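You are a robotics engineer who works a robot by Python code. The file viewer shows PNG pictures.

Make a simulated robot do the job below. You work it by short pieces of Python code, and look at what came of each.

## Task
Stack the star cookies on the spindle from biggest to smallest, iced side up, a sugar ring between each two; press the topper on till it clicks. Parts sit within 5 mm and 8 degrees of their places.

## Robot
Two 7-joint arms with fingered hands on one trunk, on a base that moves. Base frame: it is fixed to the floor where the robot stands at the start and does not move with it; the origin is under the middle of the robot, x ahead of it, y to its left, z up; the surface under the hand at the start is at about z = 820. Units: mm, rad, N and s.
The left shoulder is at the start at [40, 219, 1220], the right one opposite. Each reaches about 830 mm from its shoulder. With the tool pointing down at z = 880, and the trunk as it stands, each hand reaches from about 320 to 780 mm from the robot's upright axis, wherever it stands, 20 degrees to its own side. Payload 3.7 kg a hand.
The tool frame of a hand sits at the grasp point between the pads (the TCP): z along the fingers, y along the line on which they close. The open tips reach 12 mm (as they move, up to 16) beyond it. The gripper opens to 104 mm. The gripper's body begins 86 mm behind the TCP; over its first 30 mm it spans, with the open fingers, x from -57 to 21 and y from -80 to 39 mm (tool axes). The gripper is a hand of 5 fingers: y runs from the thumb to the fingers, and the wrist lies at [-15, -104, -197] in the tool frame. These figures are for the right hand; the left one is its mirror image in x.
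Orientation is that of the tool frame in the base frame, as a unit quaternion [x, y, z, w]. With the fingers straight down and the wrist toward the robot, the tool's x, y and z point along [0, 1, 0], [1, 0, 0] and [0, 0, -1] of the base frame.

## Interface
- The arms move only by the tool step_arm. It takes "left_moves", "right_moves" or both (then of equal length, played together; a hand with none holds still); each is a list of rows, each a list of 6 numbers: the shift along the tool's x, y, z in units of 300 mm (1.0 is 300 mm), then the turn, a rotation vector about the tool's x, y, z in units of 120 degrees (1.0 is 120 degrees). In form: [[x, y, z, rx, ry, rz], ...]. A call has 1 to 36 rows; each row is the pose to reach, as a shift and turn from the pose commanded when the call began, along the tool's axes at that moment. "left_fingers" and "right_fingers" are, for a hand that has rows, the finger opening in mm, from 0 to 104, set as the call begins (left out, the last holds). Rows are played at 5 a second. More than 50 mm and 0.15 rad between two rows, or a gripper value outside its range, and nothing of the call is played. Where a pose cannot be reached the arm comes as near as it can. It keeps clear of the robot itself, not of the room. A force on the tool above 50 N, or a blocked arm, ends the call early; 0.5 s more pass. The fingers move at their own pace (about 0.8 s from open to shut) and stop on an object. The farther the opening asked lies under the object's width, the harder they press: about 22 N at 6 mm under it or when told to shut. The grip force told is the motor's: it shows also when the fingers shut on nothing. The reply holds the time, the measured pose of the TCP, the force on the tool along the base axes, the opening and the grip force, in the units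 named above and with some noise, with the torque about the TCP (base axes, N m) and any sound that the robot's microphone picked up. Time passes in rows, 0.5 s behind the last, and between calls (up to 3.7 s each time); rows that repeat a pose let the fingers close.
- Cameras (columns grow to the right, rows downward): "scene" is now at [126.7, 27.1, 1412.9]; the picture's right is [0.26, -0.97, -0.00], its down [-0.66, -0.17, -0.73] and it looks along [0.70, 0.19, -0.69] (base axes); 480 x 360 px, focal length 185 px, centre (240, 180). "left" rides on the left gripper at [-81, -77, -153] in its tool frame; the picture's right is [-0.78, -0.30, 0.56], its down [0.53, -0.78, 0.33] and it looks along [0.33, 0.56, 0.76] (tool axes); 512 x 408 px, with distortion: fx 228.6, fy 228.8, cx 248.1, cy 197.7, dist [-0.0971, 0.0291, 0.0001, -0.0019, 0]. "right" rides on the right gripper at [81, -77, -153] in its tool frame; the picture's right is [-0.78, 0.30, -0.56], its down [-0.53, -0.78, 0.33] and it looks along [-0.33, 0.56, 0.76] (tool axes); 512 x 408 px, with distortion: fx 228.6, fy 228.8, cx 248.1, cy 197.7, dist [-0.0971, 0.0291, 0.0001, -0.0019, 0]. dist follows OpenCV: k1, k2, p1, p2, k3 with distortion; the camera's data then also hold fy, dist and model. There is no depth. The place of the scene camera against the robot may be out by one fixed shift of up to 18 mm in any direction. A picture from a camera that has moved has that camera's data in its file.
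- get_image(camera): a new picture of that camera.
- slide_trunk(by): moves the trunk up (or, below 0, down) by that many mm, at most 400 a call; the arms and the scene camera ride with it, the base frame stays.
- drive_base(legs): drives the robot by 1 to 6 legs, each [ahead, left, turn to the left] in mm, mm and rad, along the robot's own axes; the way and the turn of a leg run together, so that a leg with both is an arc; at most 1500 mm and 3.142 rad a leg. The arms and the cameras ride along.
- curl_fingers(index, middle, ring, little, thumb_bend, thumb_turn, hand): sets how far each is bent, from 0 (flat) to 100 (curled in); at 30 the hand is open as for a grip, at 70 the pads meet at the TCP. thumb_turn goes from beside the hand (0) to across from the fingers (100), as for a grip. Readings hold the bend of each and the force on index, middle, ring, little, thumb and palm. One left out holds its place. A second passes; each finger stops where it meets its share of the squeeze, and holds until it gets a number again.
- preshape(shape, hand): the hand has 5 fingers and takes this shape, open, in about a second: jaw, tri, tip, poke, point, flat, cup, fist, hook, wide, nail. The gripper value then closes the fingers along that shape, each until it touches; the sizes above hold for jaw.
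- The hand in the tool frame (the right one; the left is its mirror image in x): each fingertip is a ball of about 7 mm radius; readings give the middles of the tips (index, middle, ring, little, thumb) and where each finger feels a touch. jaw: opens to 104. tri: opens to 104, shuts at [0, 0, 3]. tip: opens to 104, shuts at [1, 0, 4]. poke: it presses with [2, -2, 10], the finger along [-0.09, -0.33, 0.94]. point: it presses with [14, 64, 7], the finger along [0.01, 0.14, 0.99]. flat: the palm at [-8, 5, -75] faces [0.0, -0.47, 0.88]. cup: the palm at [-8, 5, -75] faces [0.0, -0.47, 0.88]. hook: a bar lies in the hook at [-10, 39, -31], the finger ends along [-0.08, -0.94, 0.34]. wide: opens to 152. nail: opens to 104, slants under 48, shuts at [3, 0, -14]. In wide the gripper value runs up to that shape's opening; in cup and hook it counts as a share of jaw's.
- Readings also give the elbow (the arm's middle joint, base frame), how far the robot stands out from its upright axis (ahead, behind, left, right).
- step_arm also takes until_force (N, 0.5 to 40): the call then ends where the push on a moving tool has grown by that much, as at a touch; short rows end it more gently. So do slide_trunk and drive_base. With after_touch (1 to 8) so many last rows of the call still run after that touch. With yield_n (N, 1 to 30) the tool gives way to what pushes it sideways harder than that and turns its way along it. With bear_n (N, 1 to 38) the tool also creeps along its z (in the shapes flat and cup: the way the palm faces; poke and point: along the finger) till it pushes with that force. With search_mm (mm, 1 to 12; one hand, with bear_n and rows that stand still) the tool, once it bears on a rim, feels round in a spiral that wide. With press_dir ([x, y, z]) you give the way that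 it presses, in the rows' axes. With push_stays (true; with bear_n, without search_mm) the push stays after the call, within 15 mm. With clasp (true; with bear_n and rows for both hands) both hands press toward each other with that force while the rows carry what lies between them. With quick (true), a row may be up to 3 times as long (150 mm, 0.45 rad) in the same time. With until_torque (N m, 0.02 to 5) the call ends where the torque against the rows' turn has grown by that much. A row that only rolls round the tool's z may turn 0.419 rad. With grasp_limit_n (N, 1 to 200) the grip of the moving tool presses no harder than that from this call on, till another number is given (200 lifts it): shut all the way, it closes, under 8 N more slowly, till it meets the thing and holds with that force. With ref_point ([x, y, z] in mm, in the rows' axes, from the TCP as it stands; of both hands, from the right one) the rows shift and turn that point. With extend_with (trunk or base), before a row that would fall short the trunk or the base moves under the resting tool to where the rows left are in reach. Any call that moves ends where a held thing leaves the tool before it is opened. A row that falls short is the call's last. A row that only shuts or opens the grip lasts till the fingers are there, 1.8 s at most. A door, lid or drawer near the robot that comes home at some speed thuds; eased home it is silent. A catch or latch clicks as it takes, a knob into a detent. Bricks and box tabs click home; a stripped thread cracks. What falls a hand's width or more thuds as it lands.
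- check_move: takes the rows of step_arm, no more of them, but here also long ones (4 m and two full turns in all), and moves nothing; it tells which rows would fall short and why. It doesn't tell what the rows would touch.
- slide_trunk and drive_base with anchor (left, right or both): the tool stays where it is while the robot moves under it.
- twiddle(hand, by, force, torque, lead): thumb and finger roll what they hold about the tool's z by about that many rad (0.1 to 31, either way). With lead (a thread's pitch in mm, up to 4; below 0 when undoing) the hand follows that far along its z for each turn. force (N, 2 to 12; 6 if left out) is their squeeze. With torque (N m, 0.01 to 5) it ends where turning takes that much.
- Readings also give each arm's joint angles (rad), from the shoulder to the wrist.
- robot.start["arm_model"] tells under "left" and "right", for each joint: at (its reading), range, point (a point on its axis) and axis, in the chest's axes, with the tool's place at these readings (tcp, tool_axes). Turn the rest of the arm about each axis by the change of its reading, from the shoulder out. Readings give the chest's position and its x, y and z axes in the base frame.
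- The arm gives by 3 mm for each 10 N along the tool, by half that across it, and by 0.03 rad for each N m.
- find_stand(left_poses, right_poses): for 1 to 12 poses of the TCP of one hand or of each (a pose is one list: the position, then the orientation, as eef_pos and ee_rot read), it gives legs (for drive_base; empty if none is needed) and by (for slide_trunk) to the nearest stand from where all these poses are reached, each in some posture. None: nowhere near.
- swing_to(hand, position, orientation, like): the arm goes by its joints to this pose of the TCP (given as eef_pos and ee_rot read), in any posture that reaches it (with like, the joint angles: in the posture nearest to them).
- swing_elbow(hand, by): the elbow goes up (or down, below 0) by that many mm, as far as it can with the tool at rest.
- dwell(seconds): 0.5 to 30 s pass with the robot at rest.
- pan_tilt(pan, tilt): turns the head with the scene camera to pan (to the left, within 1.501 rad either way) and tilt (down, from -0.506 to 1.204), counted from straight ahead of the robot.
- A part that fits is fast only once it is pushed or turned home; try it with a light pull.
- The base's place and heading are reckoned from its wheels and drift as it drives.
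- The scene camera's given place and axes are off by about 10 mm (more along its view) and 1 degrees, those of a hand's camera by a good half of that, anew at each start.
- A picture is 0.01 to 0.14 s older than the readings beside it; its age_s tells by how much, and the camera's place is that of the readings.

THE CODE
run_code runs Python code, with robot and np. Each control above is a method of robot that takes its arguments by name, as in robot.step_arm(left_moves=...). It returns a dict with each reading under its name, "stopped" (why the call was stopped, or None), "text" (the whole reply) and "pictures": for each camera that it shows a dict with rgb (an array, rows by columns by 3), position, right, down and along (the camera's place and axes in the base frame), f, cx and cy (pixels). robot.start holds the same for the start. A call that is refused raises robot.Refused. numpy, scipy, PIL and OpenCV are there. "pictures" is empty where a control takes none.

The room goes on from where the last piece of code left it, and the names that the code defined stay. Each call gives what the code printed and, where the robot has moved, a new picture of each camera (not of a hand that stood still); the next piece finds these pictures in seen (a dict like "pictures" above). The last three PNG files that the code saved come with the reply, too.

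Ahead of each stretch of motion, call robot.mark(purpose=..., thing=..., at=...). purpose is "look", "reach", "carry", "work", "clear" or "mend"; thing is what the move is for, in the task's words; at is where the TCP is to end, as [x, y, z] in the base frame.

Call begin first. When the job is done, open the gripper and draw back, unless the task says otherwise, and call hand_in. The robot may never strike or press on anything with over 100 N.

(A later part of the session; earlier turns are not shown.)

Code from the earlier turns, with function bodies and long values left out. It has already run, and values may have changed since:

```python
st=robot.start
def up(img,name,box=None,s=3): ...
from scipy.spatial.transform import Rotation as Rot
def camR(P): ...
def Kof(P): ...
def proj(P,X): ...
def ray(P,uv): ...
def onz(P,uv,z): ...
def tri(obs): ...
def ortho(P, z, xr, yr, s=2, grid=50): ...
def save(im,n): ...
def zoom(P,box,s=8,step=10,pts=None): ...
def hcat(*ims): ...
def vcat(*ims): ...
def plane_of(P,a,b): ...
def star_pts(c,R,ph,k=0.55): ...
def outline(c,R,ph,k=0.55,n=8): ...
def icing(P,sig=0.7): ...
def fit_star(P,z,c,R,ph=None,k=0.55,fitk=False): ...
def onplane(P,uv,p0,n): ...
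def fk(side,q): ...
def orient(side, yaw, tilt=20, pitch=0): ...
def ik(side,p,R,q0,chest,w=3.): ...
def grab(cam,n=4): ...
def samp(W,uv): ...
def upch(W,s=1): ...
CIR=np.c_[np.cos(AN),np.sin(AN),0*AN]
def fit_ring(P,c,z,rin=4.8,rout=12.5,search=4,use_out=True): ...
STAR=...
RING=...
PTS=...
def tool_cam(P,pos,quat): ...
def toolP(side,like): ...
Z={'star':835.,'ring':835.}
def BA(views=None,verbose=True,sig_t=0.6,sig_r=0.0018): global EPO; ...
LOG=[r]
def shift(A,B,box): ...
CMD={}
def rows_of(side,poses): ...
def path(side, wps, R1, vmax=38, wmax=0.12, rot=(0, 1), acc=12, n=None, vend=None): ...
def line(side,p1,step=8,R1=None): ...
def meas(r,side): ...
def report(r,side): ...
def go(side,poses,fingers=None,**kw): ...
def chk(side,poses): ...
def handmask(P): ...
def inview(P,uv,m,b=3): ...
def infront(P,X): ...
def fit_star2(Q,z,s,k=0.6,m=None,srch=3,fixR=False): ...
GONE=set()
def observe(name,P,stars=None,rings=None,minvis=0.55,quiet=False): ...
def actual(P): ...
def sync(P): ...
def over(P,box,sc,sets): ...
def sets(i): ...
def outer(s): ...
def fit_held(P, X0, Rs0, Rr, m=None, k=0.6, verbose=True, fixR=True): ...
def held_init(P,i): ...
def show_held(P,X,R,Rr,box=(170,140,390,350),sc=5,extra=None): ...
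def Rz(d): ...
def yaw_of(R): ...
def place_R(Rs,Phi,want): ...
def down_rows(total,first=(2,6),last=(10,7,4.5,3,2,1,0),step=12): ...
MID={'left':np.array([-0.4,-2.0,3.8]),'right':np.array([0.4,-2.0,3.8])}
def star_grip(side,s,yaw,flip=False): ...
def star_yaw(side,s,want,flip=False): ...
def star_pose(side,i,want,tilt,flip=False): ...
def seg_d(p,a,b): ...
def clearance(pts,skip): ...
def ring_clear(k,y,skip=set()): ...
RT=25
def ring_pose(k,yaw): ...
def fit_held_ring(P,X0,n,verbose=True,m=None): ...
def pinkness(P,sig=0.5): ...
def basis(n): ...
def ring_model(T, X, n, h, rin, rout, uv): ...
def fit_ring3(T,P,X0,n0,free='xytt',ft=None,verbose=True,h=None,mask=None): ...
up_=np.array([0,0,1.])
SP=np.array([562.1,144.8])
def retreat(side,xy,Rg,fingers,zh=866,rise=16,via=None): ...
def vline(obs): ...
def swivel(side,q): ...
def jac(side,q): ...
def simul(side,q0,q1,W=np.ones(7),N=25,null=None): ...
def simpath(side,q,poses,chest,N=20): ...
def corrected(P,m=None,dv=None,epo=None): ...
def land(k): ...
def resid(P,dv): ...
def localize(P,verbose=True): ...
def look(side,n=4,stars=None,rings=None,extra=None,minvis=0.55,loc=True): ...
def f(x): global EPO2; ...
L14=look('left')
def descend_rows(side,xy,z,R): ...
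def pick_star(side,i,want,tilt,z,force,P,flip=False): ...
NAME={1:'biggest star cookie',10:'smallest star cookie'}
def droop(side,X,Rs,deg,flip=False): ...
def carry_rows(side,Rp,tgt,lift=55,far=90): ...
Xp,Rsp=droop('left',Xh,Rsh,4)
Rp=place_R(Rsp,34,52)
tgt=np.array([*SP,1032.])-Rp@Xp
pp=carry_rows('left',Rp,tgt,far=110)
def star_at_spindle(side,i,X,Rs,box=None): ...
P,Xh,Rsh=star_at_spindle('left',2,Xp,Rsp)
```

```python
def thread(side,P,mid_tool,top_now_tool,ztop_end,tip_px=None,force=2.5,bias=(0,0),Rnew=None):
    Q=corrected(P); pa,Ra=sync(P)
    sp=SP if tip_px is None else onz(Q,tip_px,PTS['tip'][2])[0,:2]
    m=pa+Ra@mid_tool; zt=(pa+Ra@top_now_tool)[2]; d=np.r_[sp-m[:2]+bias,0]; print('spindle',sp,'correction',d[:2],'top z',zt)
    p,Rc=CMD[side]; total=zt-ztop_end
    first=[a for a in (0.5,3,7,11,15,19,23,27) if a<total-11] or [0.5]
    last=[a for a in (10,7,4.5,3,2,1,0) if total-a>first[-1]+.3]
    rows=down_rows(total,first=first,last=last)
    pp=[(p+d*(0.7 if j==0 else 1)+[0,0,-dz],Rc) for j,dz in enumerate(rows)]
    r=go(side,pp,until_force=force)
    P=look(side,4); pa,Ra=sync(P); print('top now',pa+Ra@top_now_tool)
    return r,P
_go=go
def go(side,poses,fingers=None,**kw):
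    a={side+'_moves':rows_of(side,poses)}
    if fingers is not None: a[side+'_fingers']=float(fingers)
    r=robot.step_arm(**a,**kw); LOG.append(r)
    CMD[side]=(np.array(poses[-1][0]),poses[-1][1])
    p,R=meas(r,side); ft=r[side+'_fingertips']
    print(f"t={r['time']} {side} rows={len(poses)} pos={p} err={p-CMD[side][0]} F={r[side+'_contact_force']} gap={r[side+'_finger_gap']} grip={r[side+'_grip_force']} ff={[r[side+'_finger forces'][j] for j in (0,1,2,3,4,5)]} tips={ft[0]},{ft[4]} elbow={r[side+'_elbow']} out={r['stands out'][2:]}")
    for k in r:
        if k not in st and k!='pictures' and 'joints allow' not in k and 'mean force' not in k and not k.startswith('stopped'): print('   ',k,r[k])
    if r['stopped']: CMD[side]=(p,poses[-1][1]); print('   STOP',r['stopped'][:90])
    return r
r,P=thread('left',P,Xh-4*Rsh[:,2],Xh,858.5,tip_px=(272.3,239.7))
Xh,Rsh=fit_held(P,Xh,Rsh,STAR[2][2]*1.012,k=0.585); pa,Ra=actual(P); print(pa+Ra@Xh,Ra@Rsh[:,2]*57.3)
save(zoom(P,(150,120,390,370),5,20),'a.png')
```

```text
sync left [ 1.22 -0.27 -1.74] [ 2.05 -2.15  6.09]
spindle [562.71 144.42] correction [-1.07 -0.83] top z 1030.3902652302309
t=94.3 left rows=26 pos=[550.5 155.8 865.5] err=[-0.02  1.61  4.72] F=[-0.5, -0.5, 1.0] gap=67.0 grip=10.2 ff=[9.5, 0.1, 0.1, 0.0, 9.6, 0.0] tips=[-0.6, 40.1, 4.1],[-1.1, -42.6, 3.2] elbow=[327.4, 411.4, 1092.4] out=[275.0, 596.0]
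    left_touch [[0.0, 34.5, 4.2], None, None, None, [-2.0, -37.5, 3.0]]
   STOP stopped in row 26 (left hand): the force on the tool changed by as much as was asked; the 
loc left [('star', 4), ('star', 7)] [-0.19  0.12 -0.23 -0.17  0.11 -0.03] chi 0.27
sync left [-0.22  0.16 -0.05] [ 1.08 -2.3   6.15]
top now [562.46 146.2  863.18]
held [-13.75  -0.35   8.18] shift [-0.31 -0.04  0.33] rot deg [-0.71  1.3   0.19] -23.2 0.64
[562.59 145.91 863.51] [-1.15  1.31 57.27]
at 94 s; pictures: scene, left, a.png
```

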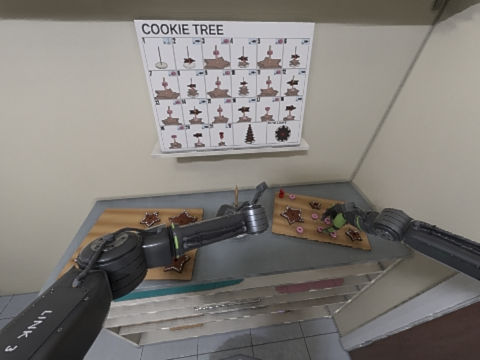

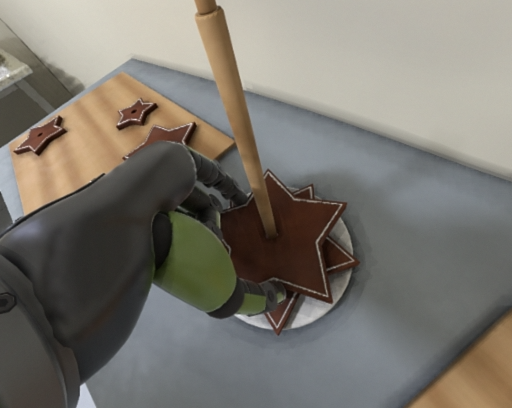

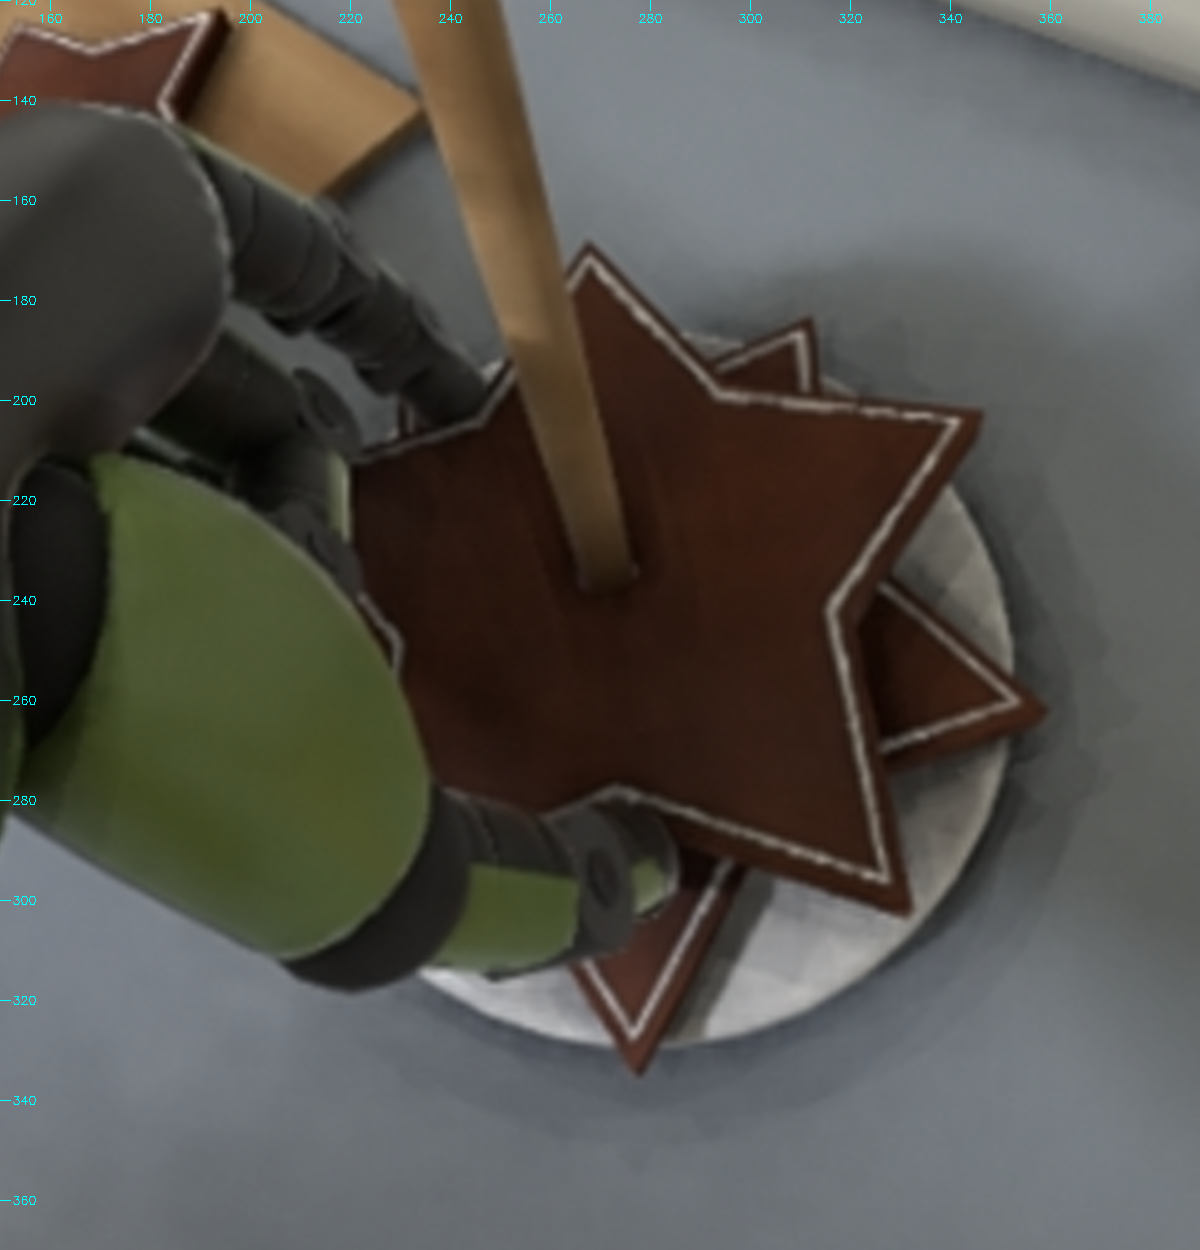

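```python
def star_pose(side,i,want,tilt,flip=False):
    s=STAR[i]; y=star_yaw(side,s,want,flip); c,g=star_grip(side,s,y,flip); R=orient(side,y,tilt,-0.4)
    return c-(R@MID[side])[:2],R,g
xy,Rg,g=star_pose('left',3,6,20); print(xy,g)
robot.mark(purpose='clear',thing=NAME[2],at=[*xy,866])
pp=retreat('left',xy,Rg,79); print(np.array([q for q,_ in pp]))
r=go('left',pp,fingers=79)
PL=look('left')
```

```text
[602.49 362.65] 67.4509135182376
[[550.28 155.96 865.95]
 [550.28 155.96 866.95]
 [550.23 155.99 869.17]
 [549.99 156.19 872.3 ]
 [549.05 156.93 877.08]
 [545.98 159.36 883.33]
 [538.81 165.04 888.07]
 [528.23 173.42 890.49]
 [514.98 183.91 892.24]
 [499.34 196.3  893.59]
 [486.07 213.89 894.77]
 [488.58 237.59 895.57]
 [501.47 259.18 895.91]
 [518.03 278.17 896.  ]
 [535.18 295.36 895.49]
 [551.02 311.2  893.5 ]
 [564.96 325.12 890.11]
 [576.55 336.71 885.67]
 [585.61 345.77 880.77]
 [592.21 352.36 876.1 ]
 [596.69 356.84 872.21]
 [599.53 359.69 869.36]
 [601.29 361.44 867.42]
 [602.49 362.65 866.  ]]
t=100.2 left rows=24 pos=[600.1 365.2 866.8] err=[-2.39  2.55  0.8 ] F=[0.4, -0.8, 0.7] gap=78.8 grip=0.1 ff=[0.1, 0.0, 0.0, 0.1, 0.0, 0.0] tips=[0.4, 46.0, 3.7],[-0.5, -48.2, 3.3] elbow=[299.9, 635.6, 1148.0] out=[463.0, 594.0]
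loc left [('star', 3)] [-0.7   0.48 -0.22  0.03  0.07  0.17] chi 0.35
at 100 s; pictures: scene, left
```

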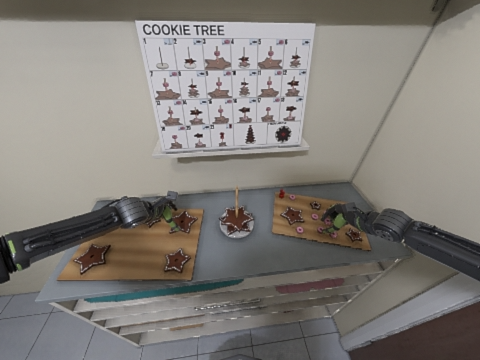

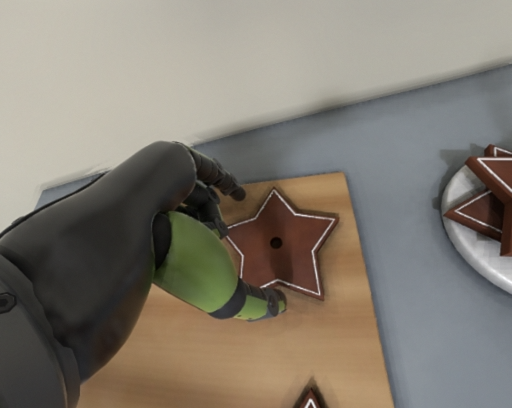

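```python
RP=-1.6
def ring_pose(k,yaw):
    R=orient('right',yaw,RT,RP); return np.array(RING[k])-(R@np.array([0.0,-0.3,3.8]))[:2],R
def pick_ring(k,yaw,P,z=839.0,force=6):
    sync(P); Q=corrected(P); c,f=fit_ring(Q,RING[k],Z['ring'],rin=4.7,rout=12.1,search=2); print('ring seen',c-RING[k],round(f))
    if np.linalg.norm(c-RING[k])<4 and f<-40: RING[k]=list(c)
    xy,Rg=ring_pose(k,yaw)
    robot.mark(purpose='reach',thing='sugar ring',at=[*xy,z])
    r=go('right',descend_rows('right',xy,z,Rg))
    r=go('right',[CMD['right']]*2,fingers=0,grasp_limit_n=force)
    GONE.add(('ring',k))
    P=look('right'); pa,Ra=actual(P); T=corrected(toolP('right',P)); n0=Ra.T@up_
    X,n,pts=fit_ring3(T,P,Ra.T@(np.array([*RING[k],Z['ring']])-pa),n0,ft=r['right_fingertips'])
    print('tcp',pa); save(zoom(P,(215,205,285,280),10,10,pts),'a.png')
    return X,n0,r
Xr,nr,r=pick_ring('c',-25,look('right'))
```

```text
loc right [('star', 5), ('star', 10), ('ring', 'a'), ('ring', 'c'), ('ring', 'i')] [-0.06 -1.26  0.67 -0.25 -0.1   0.14] chi 0.48
sync right [-1.15  0.84  0.79] [ 0.8   3.5  -4.56]
ring seen [0.07 0.07] -80
t=102.1 right rows=7 pos=[ 461.6 -156.1  841.1] err=[-0.19 -1.97  2.1 ] F=[0.8, -0.1, 4.7] gap=36.0 grip=0.1 ff=[3.9, 0.1, 0.0, 0.0, 0.1, 0.1] tips=[0.3, 25.4, 3.9],[0.9, -25.7, 2.8] elbow=[58.5, -274.9, 1108.5] out=[463.0, 587.0]
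    right_touch [[-4.9, 26.1, 10.9], None, None, None, None]
t=103.8 right rows=2 pos=[ 461.8 -156.6  841.5] err=[ 0.01 -2.47  2.5 ] F=[-0.6, -0.5, 5.5] gap=16.9 grip=6.1 ff=[10.0, 0.0, 0.0, 0.1, 5.8, 0.0] tips=[-0.1, 18.4, 3.9],[-0.5, -15.1, 3.2] elbow=[58.5, -274.9, 1108.5] out=[463.0, 587.0]
    right_touch [[-1.7, 16.4, 7.6], None, None, None, [-2.2, -10.3, 5.4]]
loc right [('star', 5), ('star', 10), ('ring', 'a'), ('ring', 'i')] [-0.84  0.19  0.71 -0.08 -0.07 -0.05] chi 0.47
ring [-0.85  1.85  5.05] shift [0.6 3. ] tilt [-0.45  1.74] h,rin,rout [ 8.   5.  12.1] rms 0.099
tcp [ 462.44 -154.83  841.47]
at 104 s; pictures: scene, right, a.png
```

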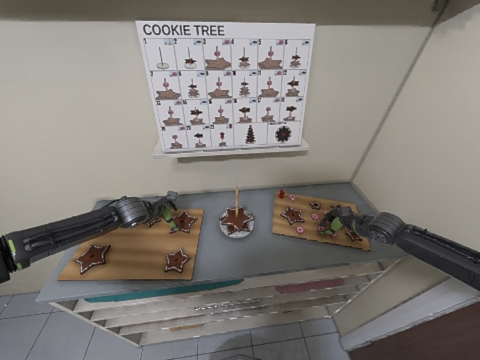

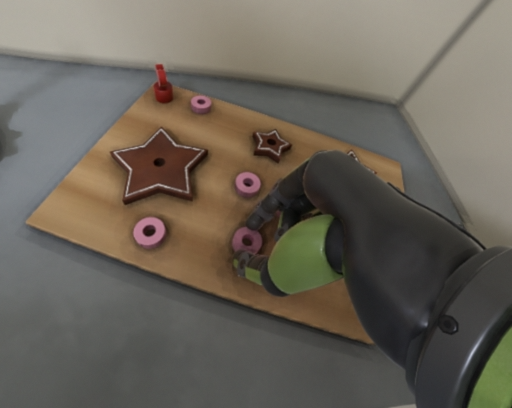

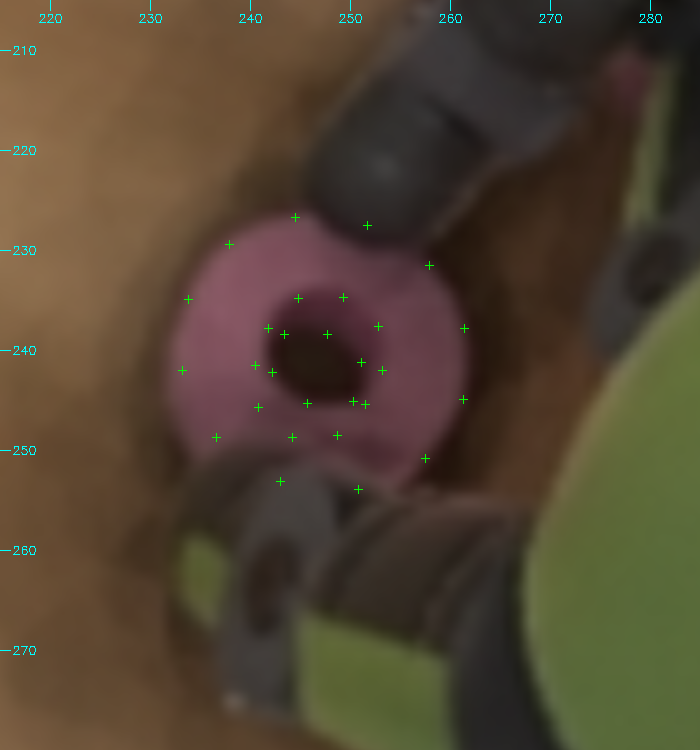

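```python
RP=-0.6
def carry_rows(side,Rp,tgt,lift=55,far=90,drop=18):
    p=CMD[side][0]; out=Rz(yaw_of(Rp)*0.3)@np.array([0,1. if side=='left' else -1.,0])
    b=tgt+far*out+[-10,0,drop-4]; a=np.r_[0.7*p[:2]+0.3*b[:2],p[2]+0.72*(b[2]-p[2])]; a[0]=min(a[0],545)
    return path(side,[p+[0,0,lift],a,b,tgt+[0,0,drop],tgt+[0,0,drop*.5],tgt],Rp,rot=(0.08,0.88),acc=10,vmax=42)
def ring_at_spindle(X,n,r):
    P=look('right',6); T=corrected(toolP('right',P))
    X,n_,pts=fit_ring3(T,P,X,n,ft=r['right_fingertips']); pa,Ra=actual(P)
    t=proj(corrected(P),[[*SP,PTS['tip'][2]]]); print('tcp',pa,'top',pa+Ra@X,'mid',pa+Ra@(X-4*n_),'SP',SP,'tip px',t,'mid px',proj(T,X-4*n_))
    save(hcat(zoom(P,(228,222,268,262),16,5),zoom(P,(228,222,268,262),16,5,np.vstack([pts[:20],t]))),'a.png')
    return P,X,n_
def carry_ring(X,n,yaw=-25,ztop=1029.5):
    Rp=Rz(yaw-yaw_of(CMD['right'][1]))@CMD['right'][1]; tgt=np.array([*SP,ztop])-Rp@X
    robot.mark(purpose='carry',thing='sugar ring',at=[tgt[0],tgt[1],TOP+13])
    pp=carry_rows('right',Rp,tgt,far=70); r=go('right',pp)
    return ring_at_spindle(X,n,r)
SP=np.array([562.4,144.7]); TOP=862.5
P,Xr,nr=carry_ring(Xr,nr)
```

```text
t=105.2 right rows=19 pos=[ 463.1 -151.7  860.2] err=[ -97.17 -295.89 -174.28] F=[-0.3, 0.4, 0.0] gap=0.5 grip=0.7 ff=[0.1, 0.0, 0.0, 0.0, 0.0, 0.0] tips=[1.2, 9.6, 6.0],[0.2, -7.7, 3.0] elbow=[61.8, -278.8, 1120.6] out=[463.0, 592.0]
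   STOP stopped in row 5 (right hand): the held thing left the tool; the commanded pose is now the
loc right [('star', 5), ('star', 10), ('ring', 'a'), ('ring', 'i')] [ 0.13  0.34  0.59 -0.05 -0.08  0.13] chi 0.33
ring [-16.48  -9.19  -1.93] shift [ 17.12 -11.05] tilt [-0.  0.] h,rin,rout [ 8.   5.  12.1] rms 0.385
tcp [ 463.61 -150.73  861.87] top [ 448.46 -161.03  856.95] mid [ 448.44 -161.02  852.95] SP [562.4 144.7] tip px [[-191621.81  -85015.43]] mid px [[262.38 260.72]]
at 105 s; pictures: scene, right, a.png
```

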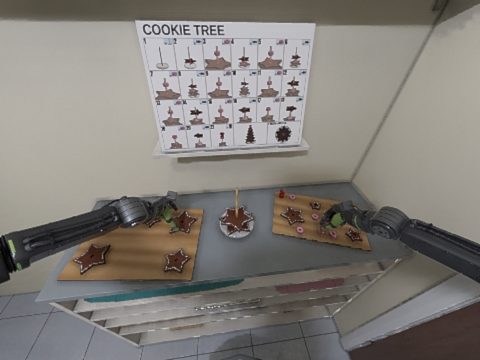

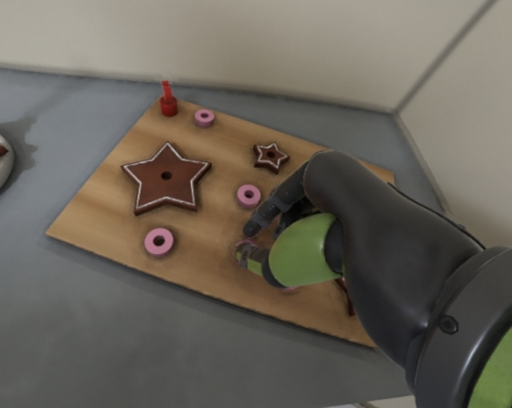

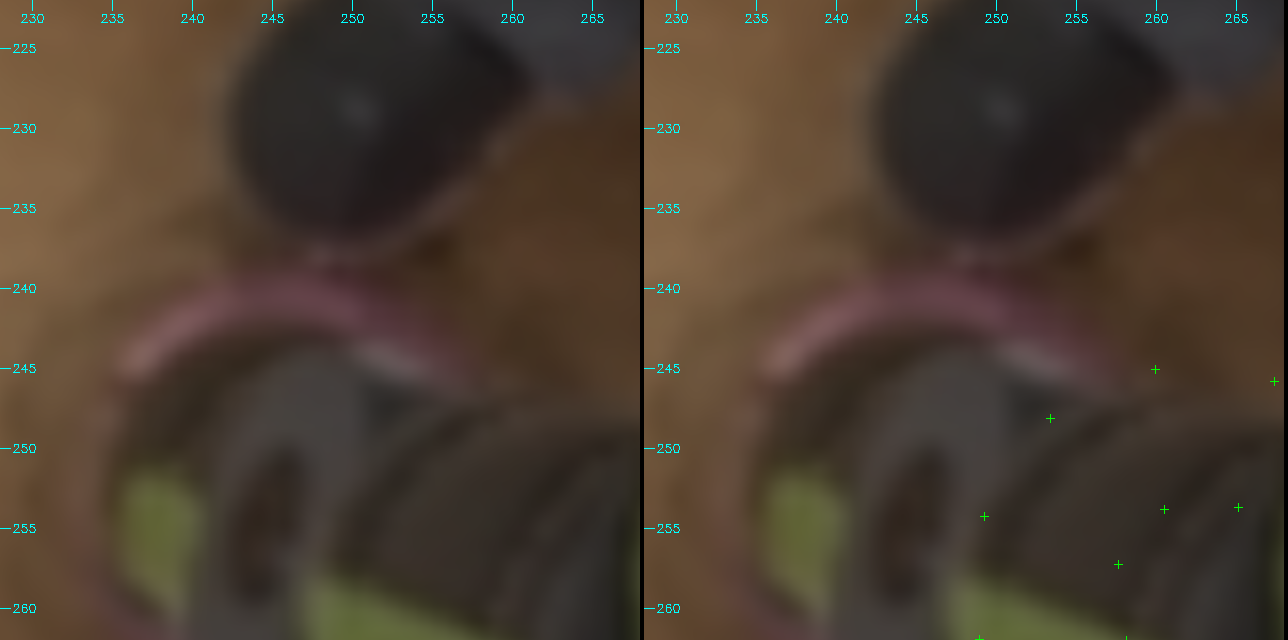

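```python
print(LOG[-1]['stopped'])
GONE.discard(('ring','c'))
robot.mark(purpose='mend',thing='sugar ring',at=[462,-154,836])
pa,Ra=actual(P); CMD['right']=(pa,CMD['right'][1]); print(Rot.from_matrix(Ra@CMD['right'][1].T).as_rotvec()*1000)
r=robot.preshape(shape='nail',hand='right'); LOG.append(r); print(r['right_fingertips'],r['right_finger_gap'],r['right_bend'])
Pn=look('right'); c,f=fit_ring(corrected(Pn),RING['c'],Z['ring'],rin=4.7,rout=12.1,search=4); print(c,RING['c'],f); RING['c']=list(c)
RT=22
xy,Rg=ring_pose('c',-25)
r=go('right',line('right',[*xy,858],step=2,R1=Rg),fingers=35)
P=look('right'); print(r['right_fingertips'],r['right_bend'])
save(zoom(P,(200,170,340,320),8,10,proj(corrected(toolP('right',P)),r['right_fingertips'])),'a.png')
S5=grab('scene',6); save(zoom(S5,(300,190,400,260),12,10),'b.png')
```

```text
stopped in row 5 (right hand): the held thing left the tool; the commanded pose is now the measured one
[ 0.88  2.82 -2.13]
[[0.2, 54.4, 2.8], [-8.6, -4.0, -46.9], [-24.5, -7.3, -54.8], [-36.1, -8.5, -61.1], [-1.1, -57.3, 1.2]] 95.5 [32.0, 93.0, 95.0, 96.0, 33.0, 97.0]
loc right [('star', 5), ('star', 10), ('ring', 'a'), ('ring', 'i')] [-0.23 -0.05  0.26 -0.04  0.01  0.06] chi 0.27
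[ 461.8  -152.75] [np.float64(462.11246538796047), np.float64(-152.50527317414793)] -90.1677371014043
t=110.4 right rows=3 pos=[ 459.4 -155.5  857.3] err=[-2.1  -1.31 -0.7 ] F=[0.3, 0.2, -1.0] gap=35.7 grip=0.1 ff=[0.0, 0.1, 0.1, 0.0, 0.0, 0.0] tips=[2.0, 25.0, -14.0],[0.9, -25.3, -15.4] elbow=[57.9, -276.8, 1118.9] out=[463.0, 592.0]
loc right [('star', 5), ('star', 10), ('ring', 'a'), ('ring', 'c'), ('ring', 'i')] [ 1.5  -0.39  0.58 -0.07 -0.13  0.02] chi 0.51
[[2.0, 25.0, -14.0], [-8.6, -4.0, -46.9], [-24.5, -7.3, -54.8], [-36.1, -8.5, -61.1], [0.9, -25.3, -15.4]] [68.0, 93.0, 95.0, 96.0, 48.0, 100.0]
at 110 s; pictures: scene, right, a.png, b.png
```

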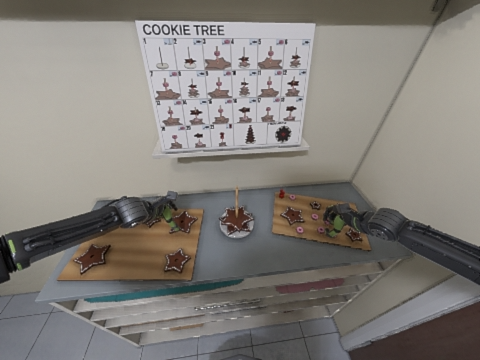

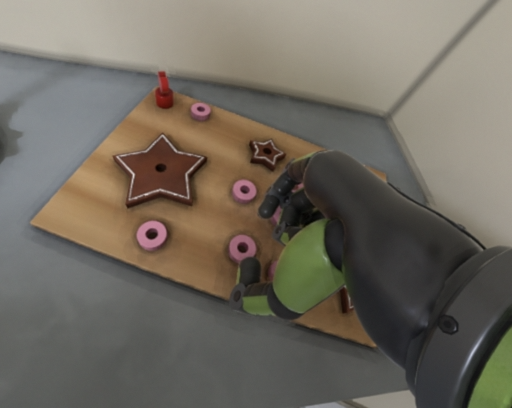

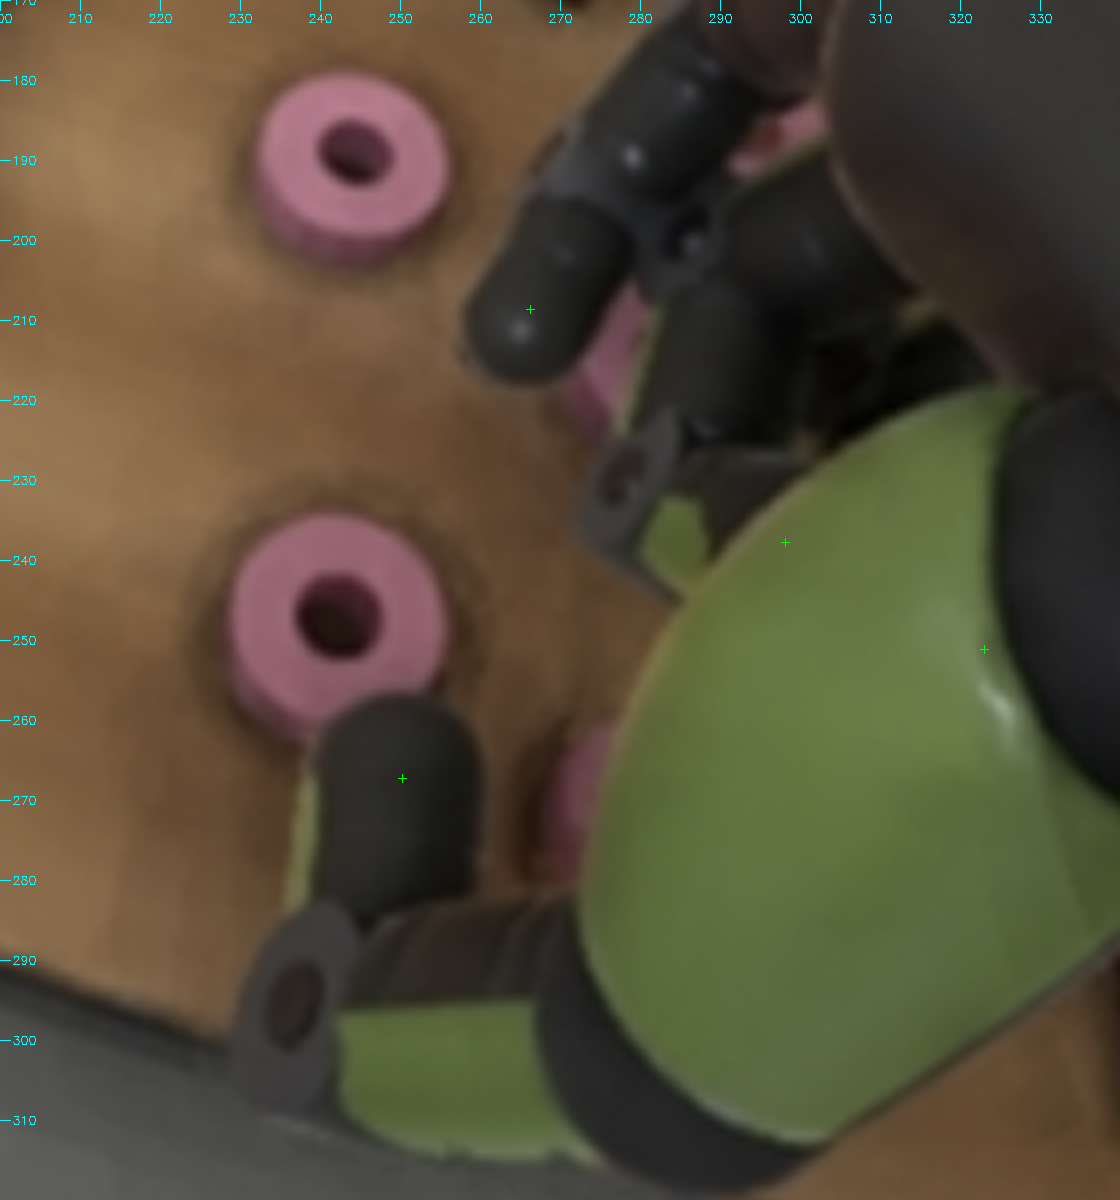

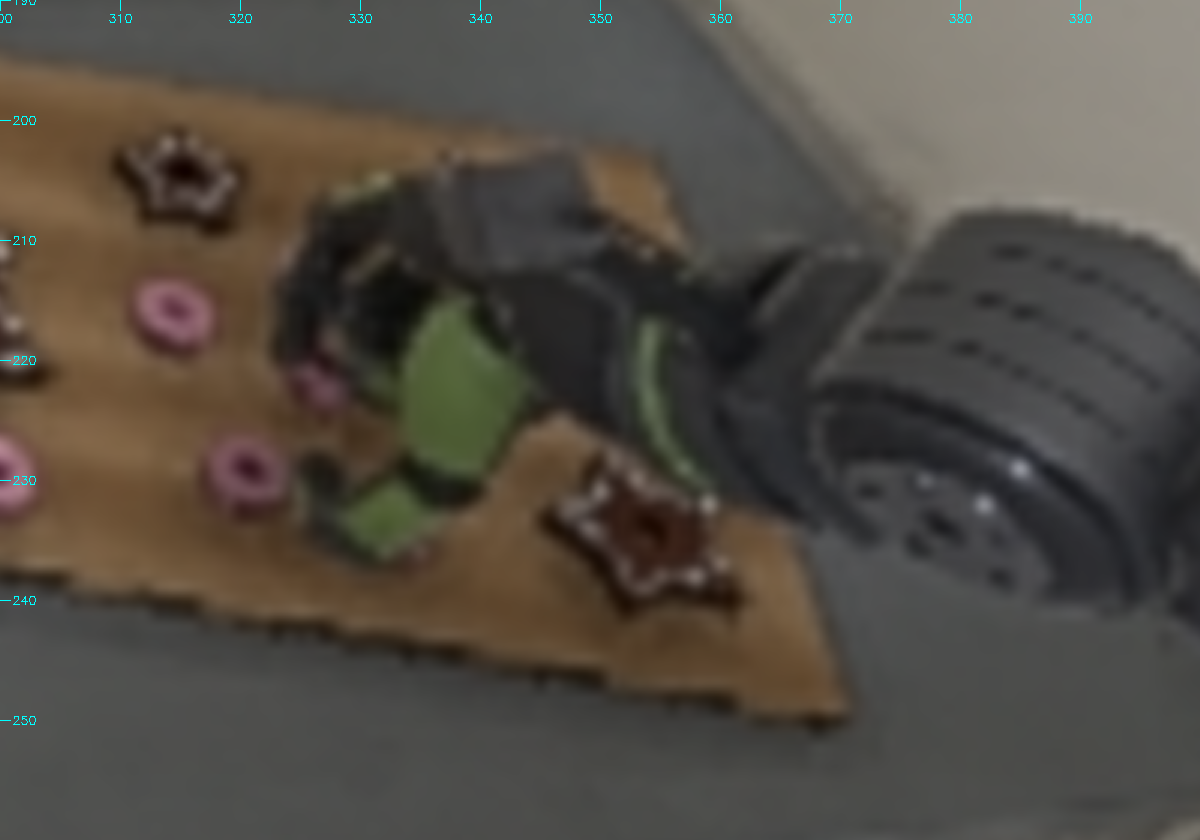

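```python
T=corrected(toolP('right',P))
for name,uv,x in (('mid DIP disc centre',(277.5,230),-1),('mid DIP low',(274,239),-1),('mid PIP disc',(286.5,200),-1),('idx DIP',(268,192),9),('thumb IP disc',(236.5,296),11),('palm edge',(304,180),17),('palm edge',(312,203),17),('palm edge',(326,217),17)):
    print(name,onplane(T,uv,(x,0,0),np.array([1.,0,0])))
Q=corrected(S5); pa,Ra=actual(P)
tp=np.array(r['right_fingertips'])
save(zoom(S5,(310,195,360,245),20,10,proj(Q,pa+tp@Ra.T)),'b.png')
save(zoom(Pn,(240,150,360,260),10,10),'a.png')
Pl=grab('left',4); print(proj(corrected(Pl),pa))
```

```text
mid DIP disc centre [[ -1.     1.37 -32.93]]
mid DIP low [[ -1.    -5.5  -31.63]]
mid PIP disc [[ -1.    27.46 -34.4 ]]
idx DIP [[  9.    34.46 -21.08]]
thumb IP disc [[ 11.   -49.18 -27.57]]
palm edge [[ 17.    14.04 -72.33]]
palm edge [[ 17.    -6.51 -82.06]]
palm edge [[ 17.   -18.17 -92.16]]
[[1460671.07   -9519.19]]
at 110 s; pictures: b.png, a.png
```

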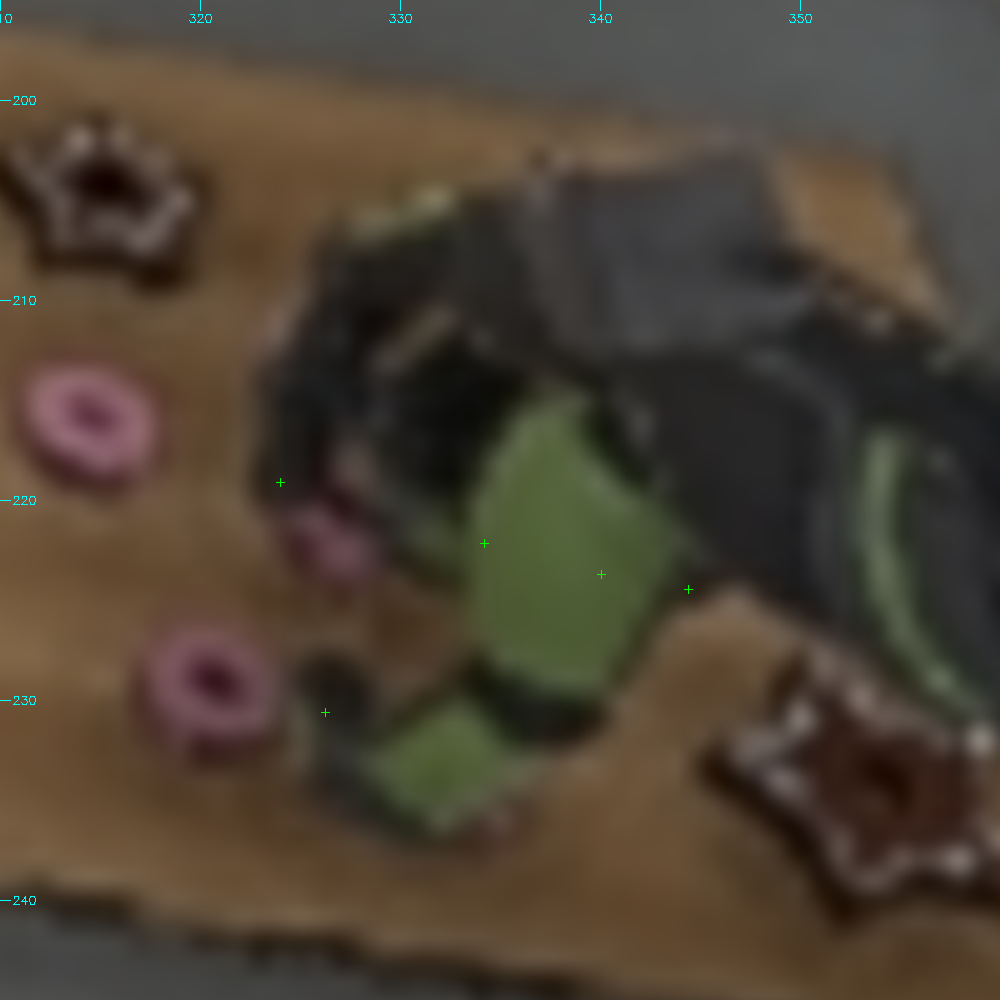

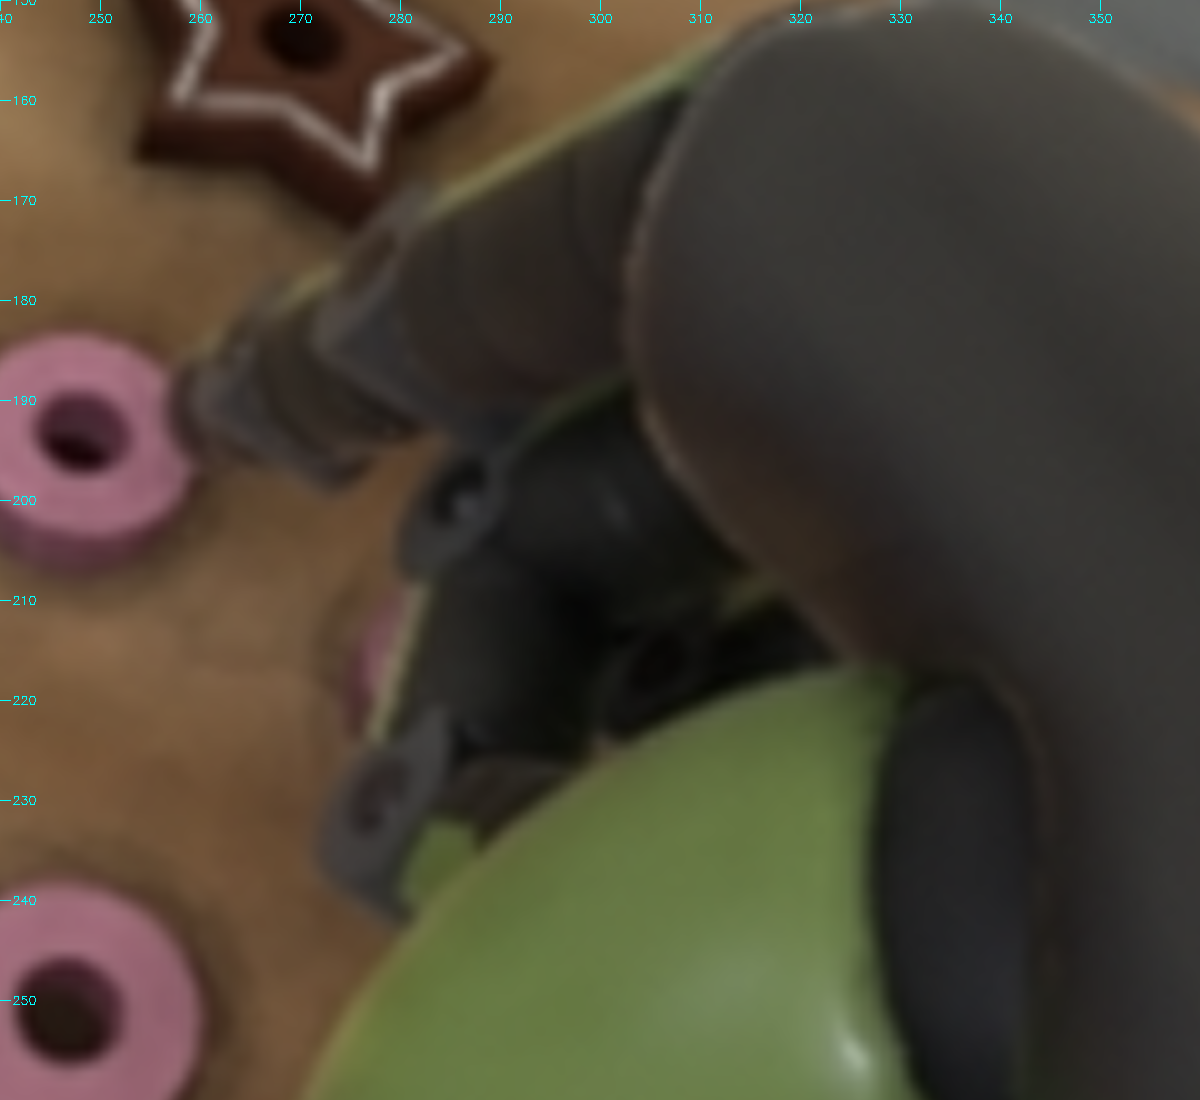

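```python
RP=0.5; RMID=np.array([1.5,-0.2,-14.7])
def ring_pose(k,yaw):
    R=orient('right',yaw,RT,RP); return np.array(RING[k])-(R@RMID)[:2],R
sync(P); xy,Rg=ring_pose('c',-25); print(xy)
pp=[(np.array([*(xy+(CMD['right'][0][:2]-xy)*a),z]),Rg) for a,z in [(.6,855),(.2,850),(0,845),(0,840),(0,835),(0,830),(0,827),(0,825),(0,824),(0,823),(0,822),(0,821),(0,820),(0,819),(0,818)]]
r=go('right',pp,until_force=3)
P=look('right'); sync(P)
save(zoom(P,(200,170,340,320),8,10,proj(corrected(toolP('right',P)),r['right_fingertips'])),'a.png')
```

```text
sync right [-1.13  0.04 -0.07] [-2.57  2.13 -3.04]
[ 463.83 -149.16]
t=113.9 right rows=15 pos=[ 463.  -149.3  821.7] err=[-0.83 -0.14  3.7 ] F=[0.1, -0.9, 1.7] gap=35.8 grip=0.1 ff=[0.0, 0.1, 0.0, 0.0, 1.9, 0.0] tips=[2.0, 25.0, -14.0],[0.7, -26.6, -14.7] elbow=[62.8, -264.4, 1086.7] out=[463.0, 580.0]
    right_touch [None, None, None, None, [-3.6, -27.5, -7.4]]
   STOP stopped in row 15 (right hand): the force on the tool changed by as much as was asked; the
loc right [('star', 5), ('star', 10), ('ring', 'a'), ('ring', 'i')] [-1.23 -0.83  0.37 -0.14 -0.12 -0.18] chi 0.53
sync right [1.44 0.13 0.86] [ 4.24  5.   -2.05]
at 114 s; pictures: scene, right, a.png
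```

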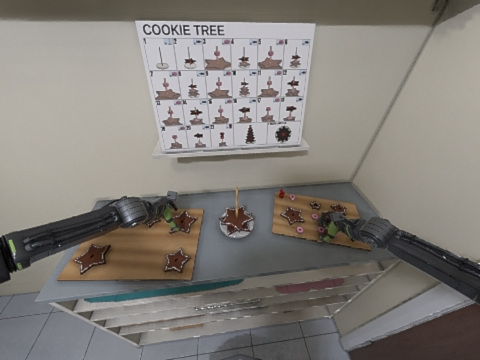

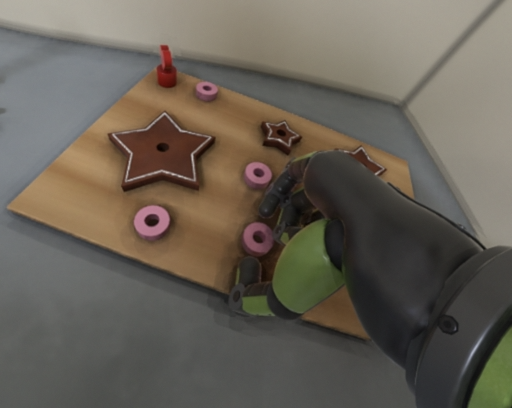

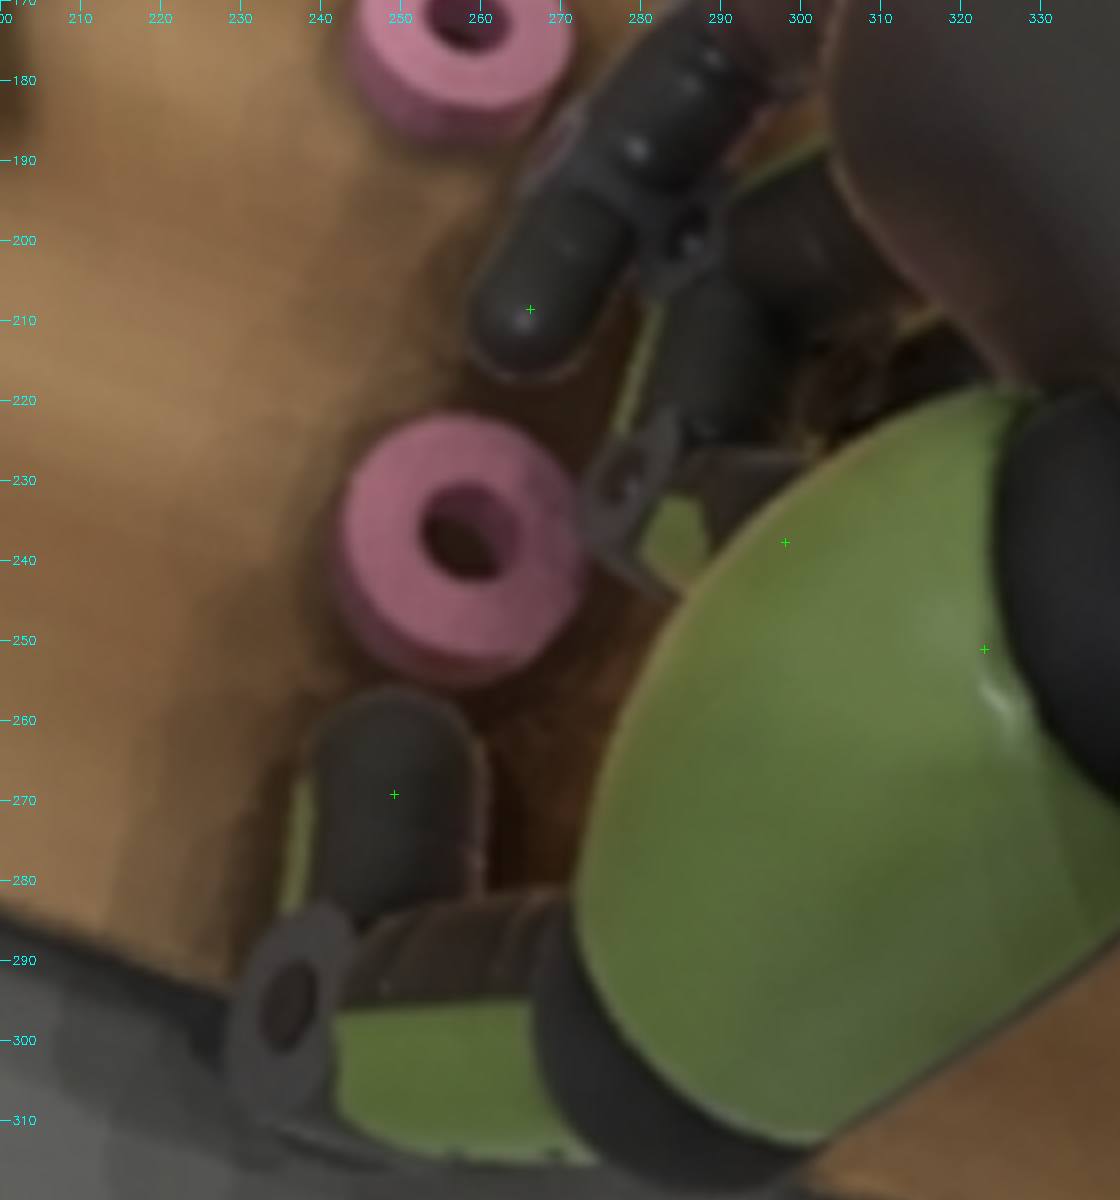

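```python
p=CMD['right'][0]+[0,0,-0.7]
r=go('right',[(p,Rg)]*2,fingers=0,grasp_limit_n=6)
GONE.add(('ring','c'))
P=look('right'); pa,Ra=actual(P); T=corrected(toolP('right',P)); nr=Ra.T@up_
Xr,n_,pts=fit_ring3(T,P,Ra.T@(np.array([*RING['c'],Z['ring']])-pa),nr,ft=r['right_fingertips'])
a=zoom(P,(225,200,295,275),10,10,pts)
robot.mark(purpose='carry',thing='sugar ring',at=[563,148,857])
r=go('right',[(p+[0,0,dz],Rg) for dz in (2,7,14,20,23)])
P=look('right'); Xr2,n_,pts=fit_ring3(T,P,Xr,nr,ft=r['right_fingertips'])
save(hcat(a,zoom(P,(225,200,295,275),10,10,pts)),'a.png')
```

```text
t=115.4 right rows=2 pos=[ 462.8 -148.9  821.3] err=[-1.64  0.27 -0.56] F=[0.0, -0.4, 1.3] gap=17.6 grip=2.9 ff=[5.6, 0.1, 0.1, 0.0, 6.4, 0.0] tips=[2.8, 16.7, -14.0],[4.4, -17.6, -14.6] elbow=[58.7, -264.2, 1086.7] out=[463.0, 580.0]
    right_touch [[0.8, 9.9, -11.6], None, None, None, [0.4, -12.9, -12.6]]
loc right [('star', 5), ('star', 10), ('ring', 'a'), ('ring', 'i')] [ 0.11  0.81  0.08  0.19  0.09 -0.35] chi 0.46
ring [  0.87  -0.31 -14.96] shift [ 0.24 -0.07] tilt [-2.02  4.8 ] h,rin,rout [ 8.   5.  12.1] rms 0.086
t=116.9 right rows=5 pos=[ 464.5 -149.9  844.1] err=[ 0.06 -0.73 -0.76] F=[-0.1, 0.0, -0.2] gap=17.0 grip=3.0 ff=[4.0, 0.0, 0.0, 0.0, 4.1, 0.0] tips=[3.3, 14.4, -12.6],[4.4, -17.6, -14.6] elbow=[60.9, -270.7, 1099.1] out=[463.0, 586.0]
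    right_touch [[3.2, 9.1, -12.1], None, None, None, [3.2, -12.4, -15.0]]
loc right [('star', 5), ('star', 10), ('ring', 'a'), ('ring', 'i')] [-0.47  0.89  0.18 -0.01  0.04  0.06] chi 0.44
ring [  1.41  -1.13 -14.74] shift [-0.58 -0.82] tilt [-2.68  1.69] h,rin,rout [ 8.   5.  12.1] rms 0.103
at 117 s; pictures: scene, right, a.png
```

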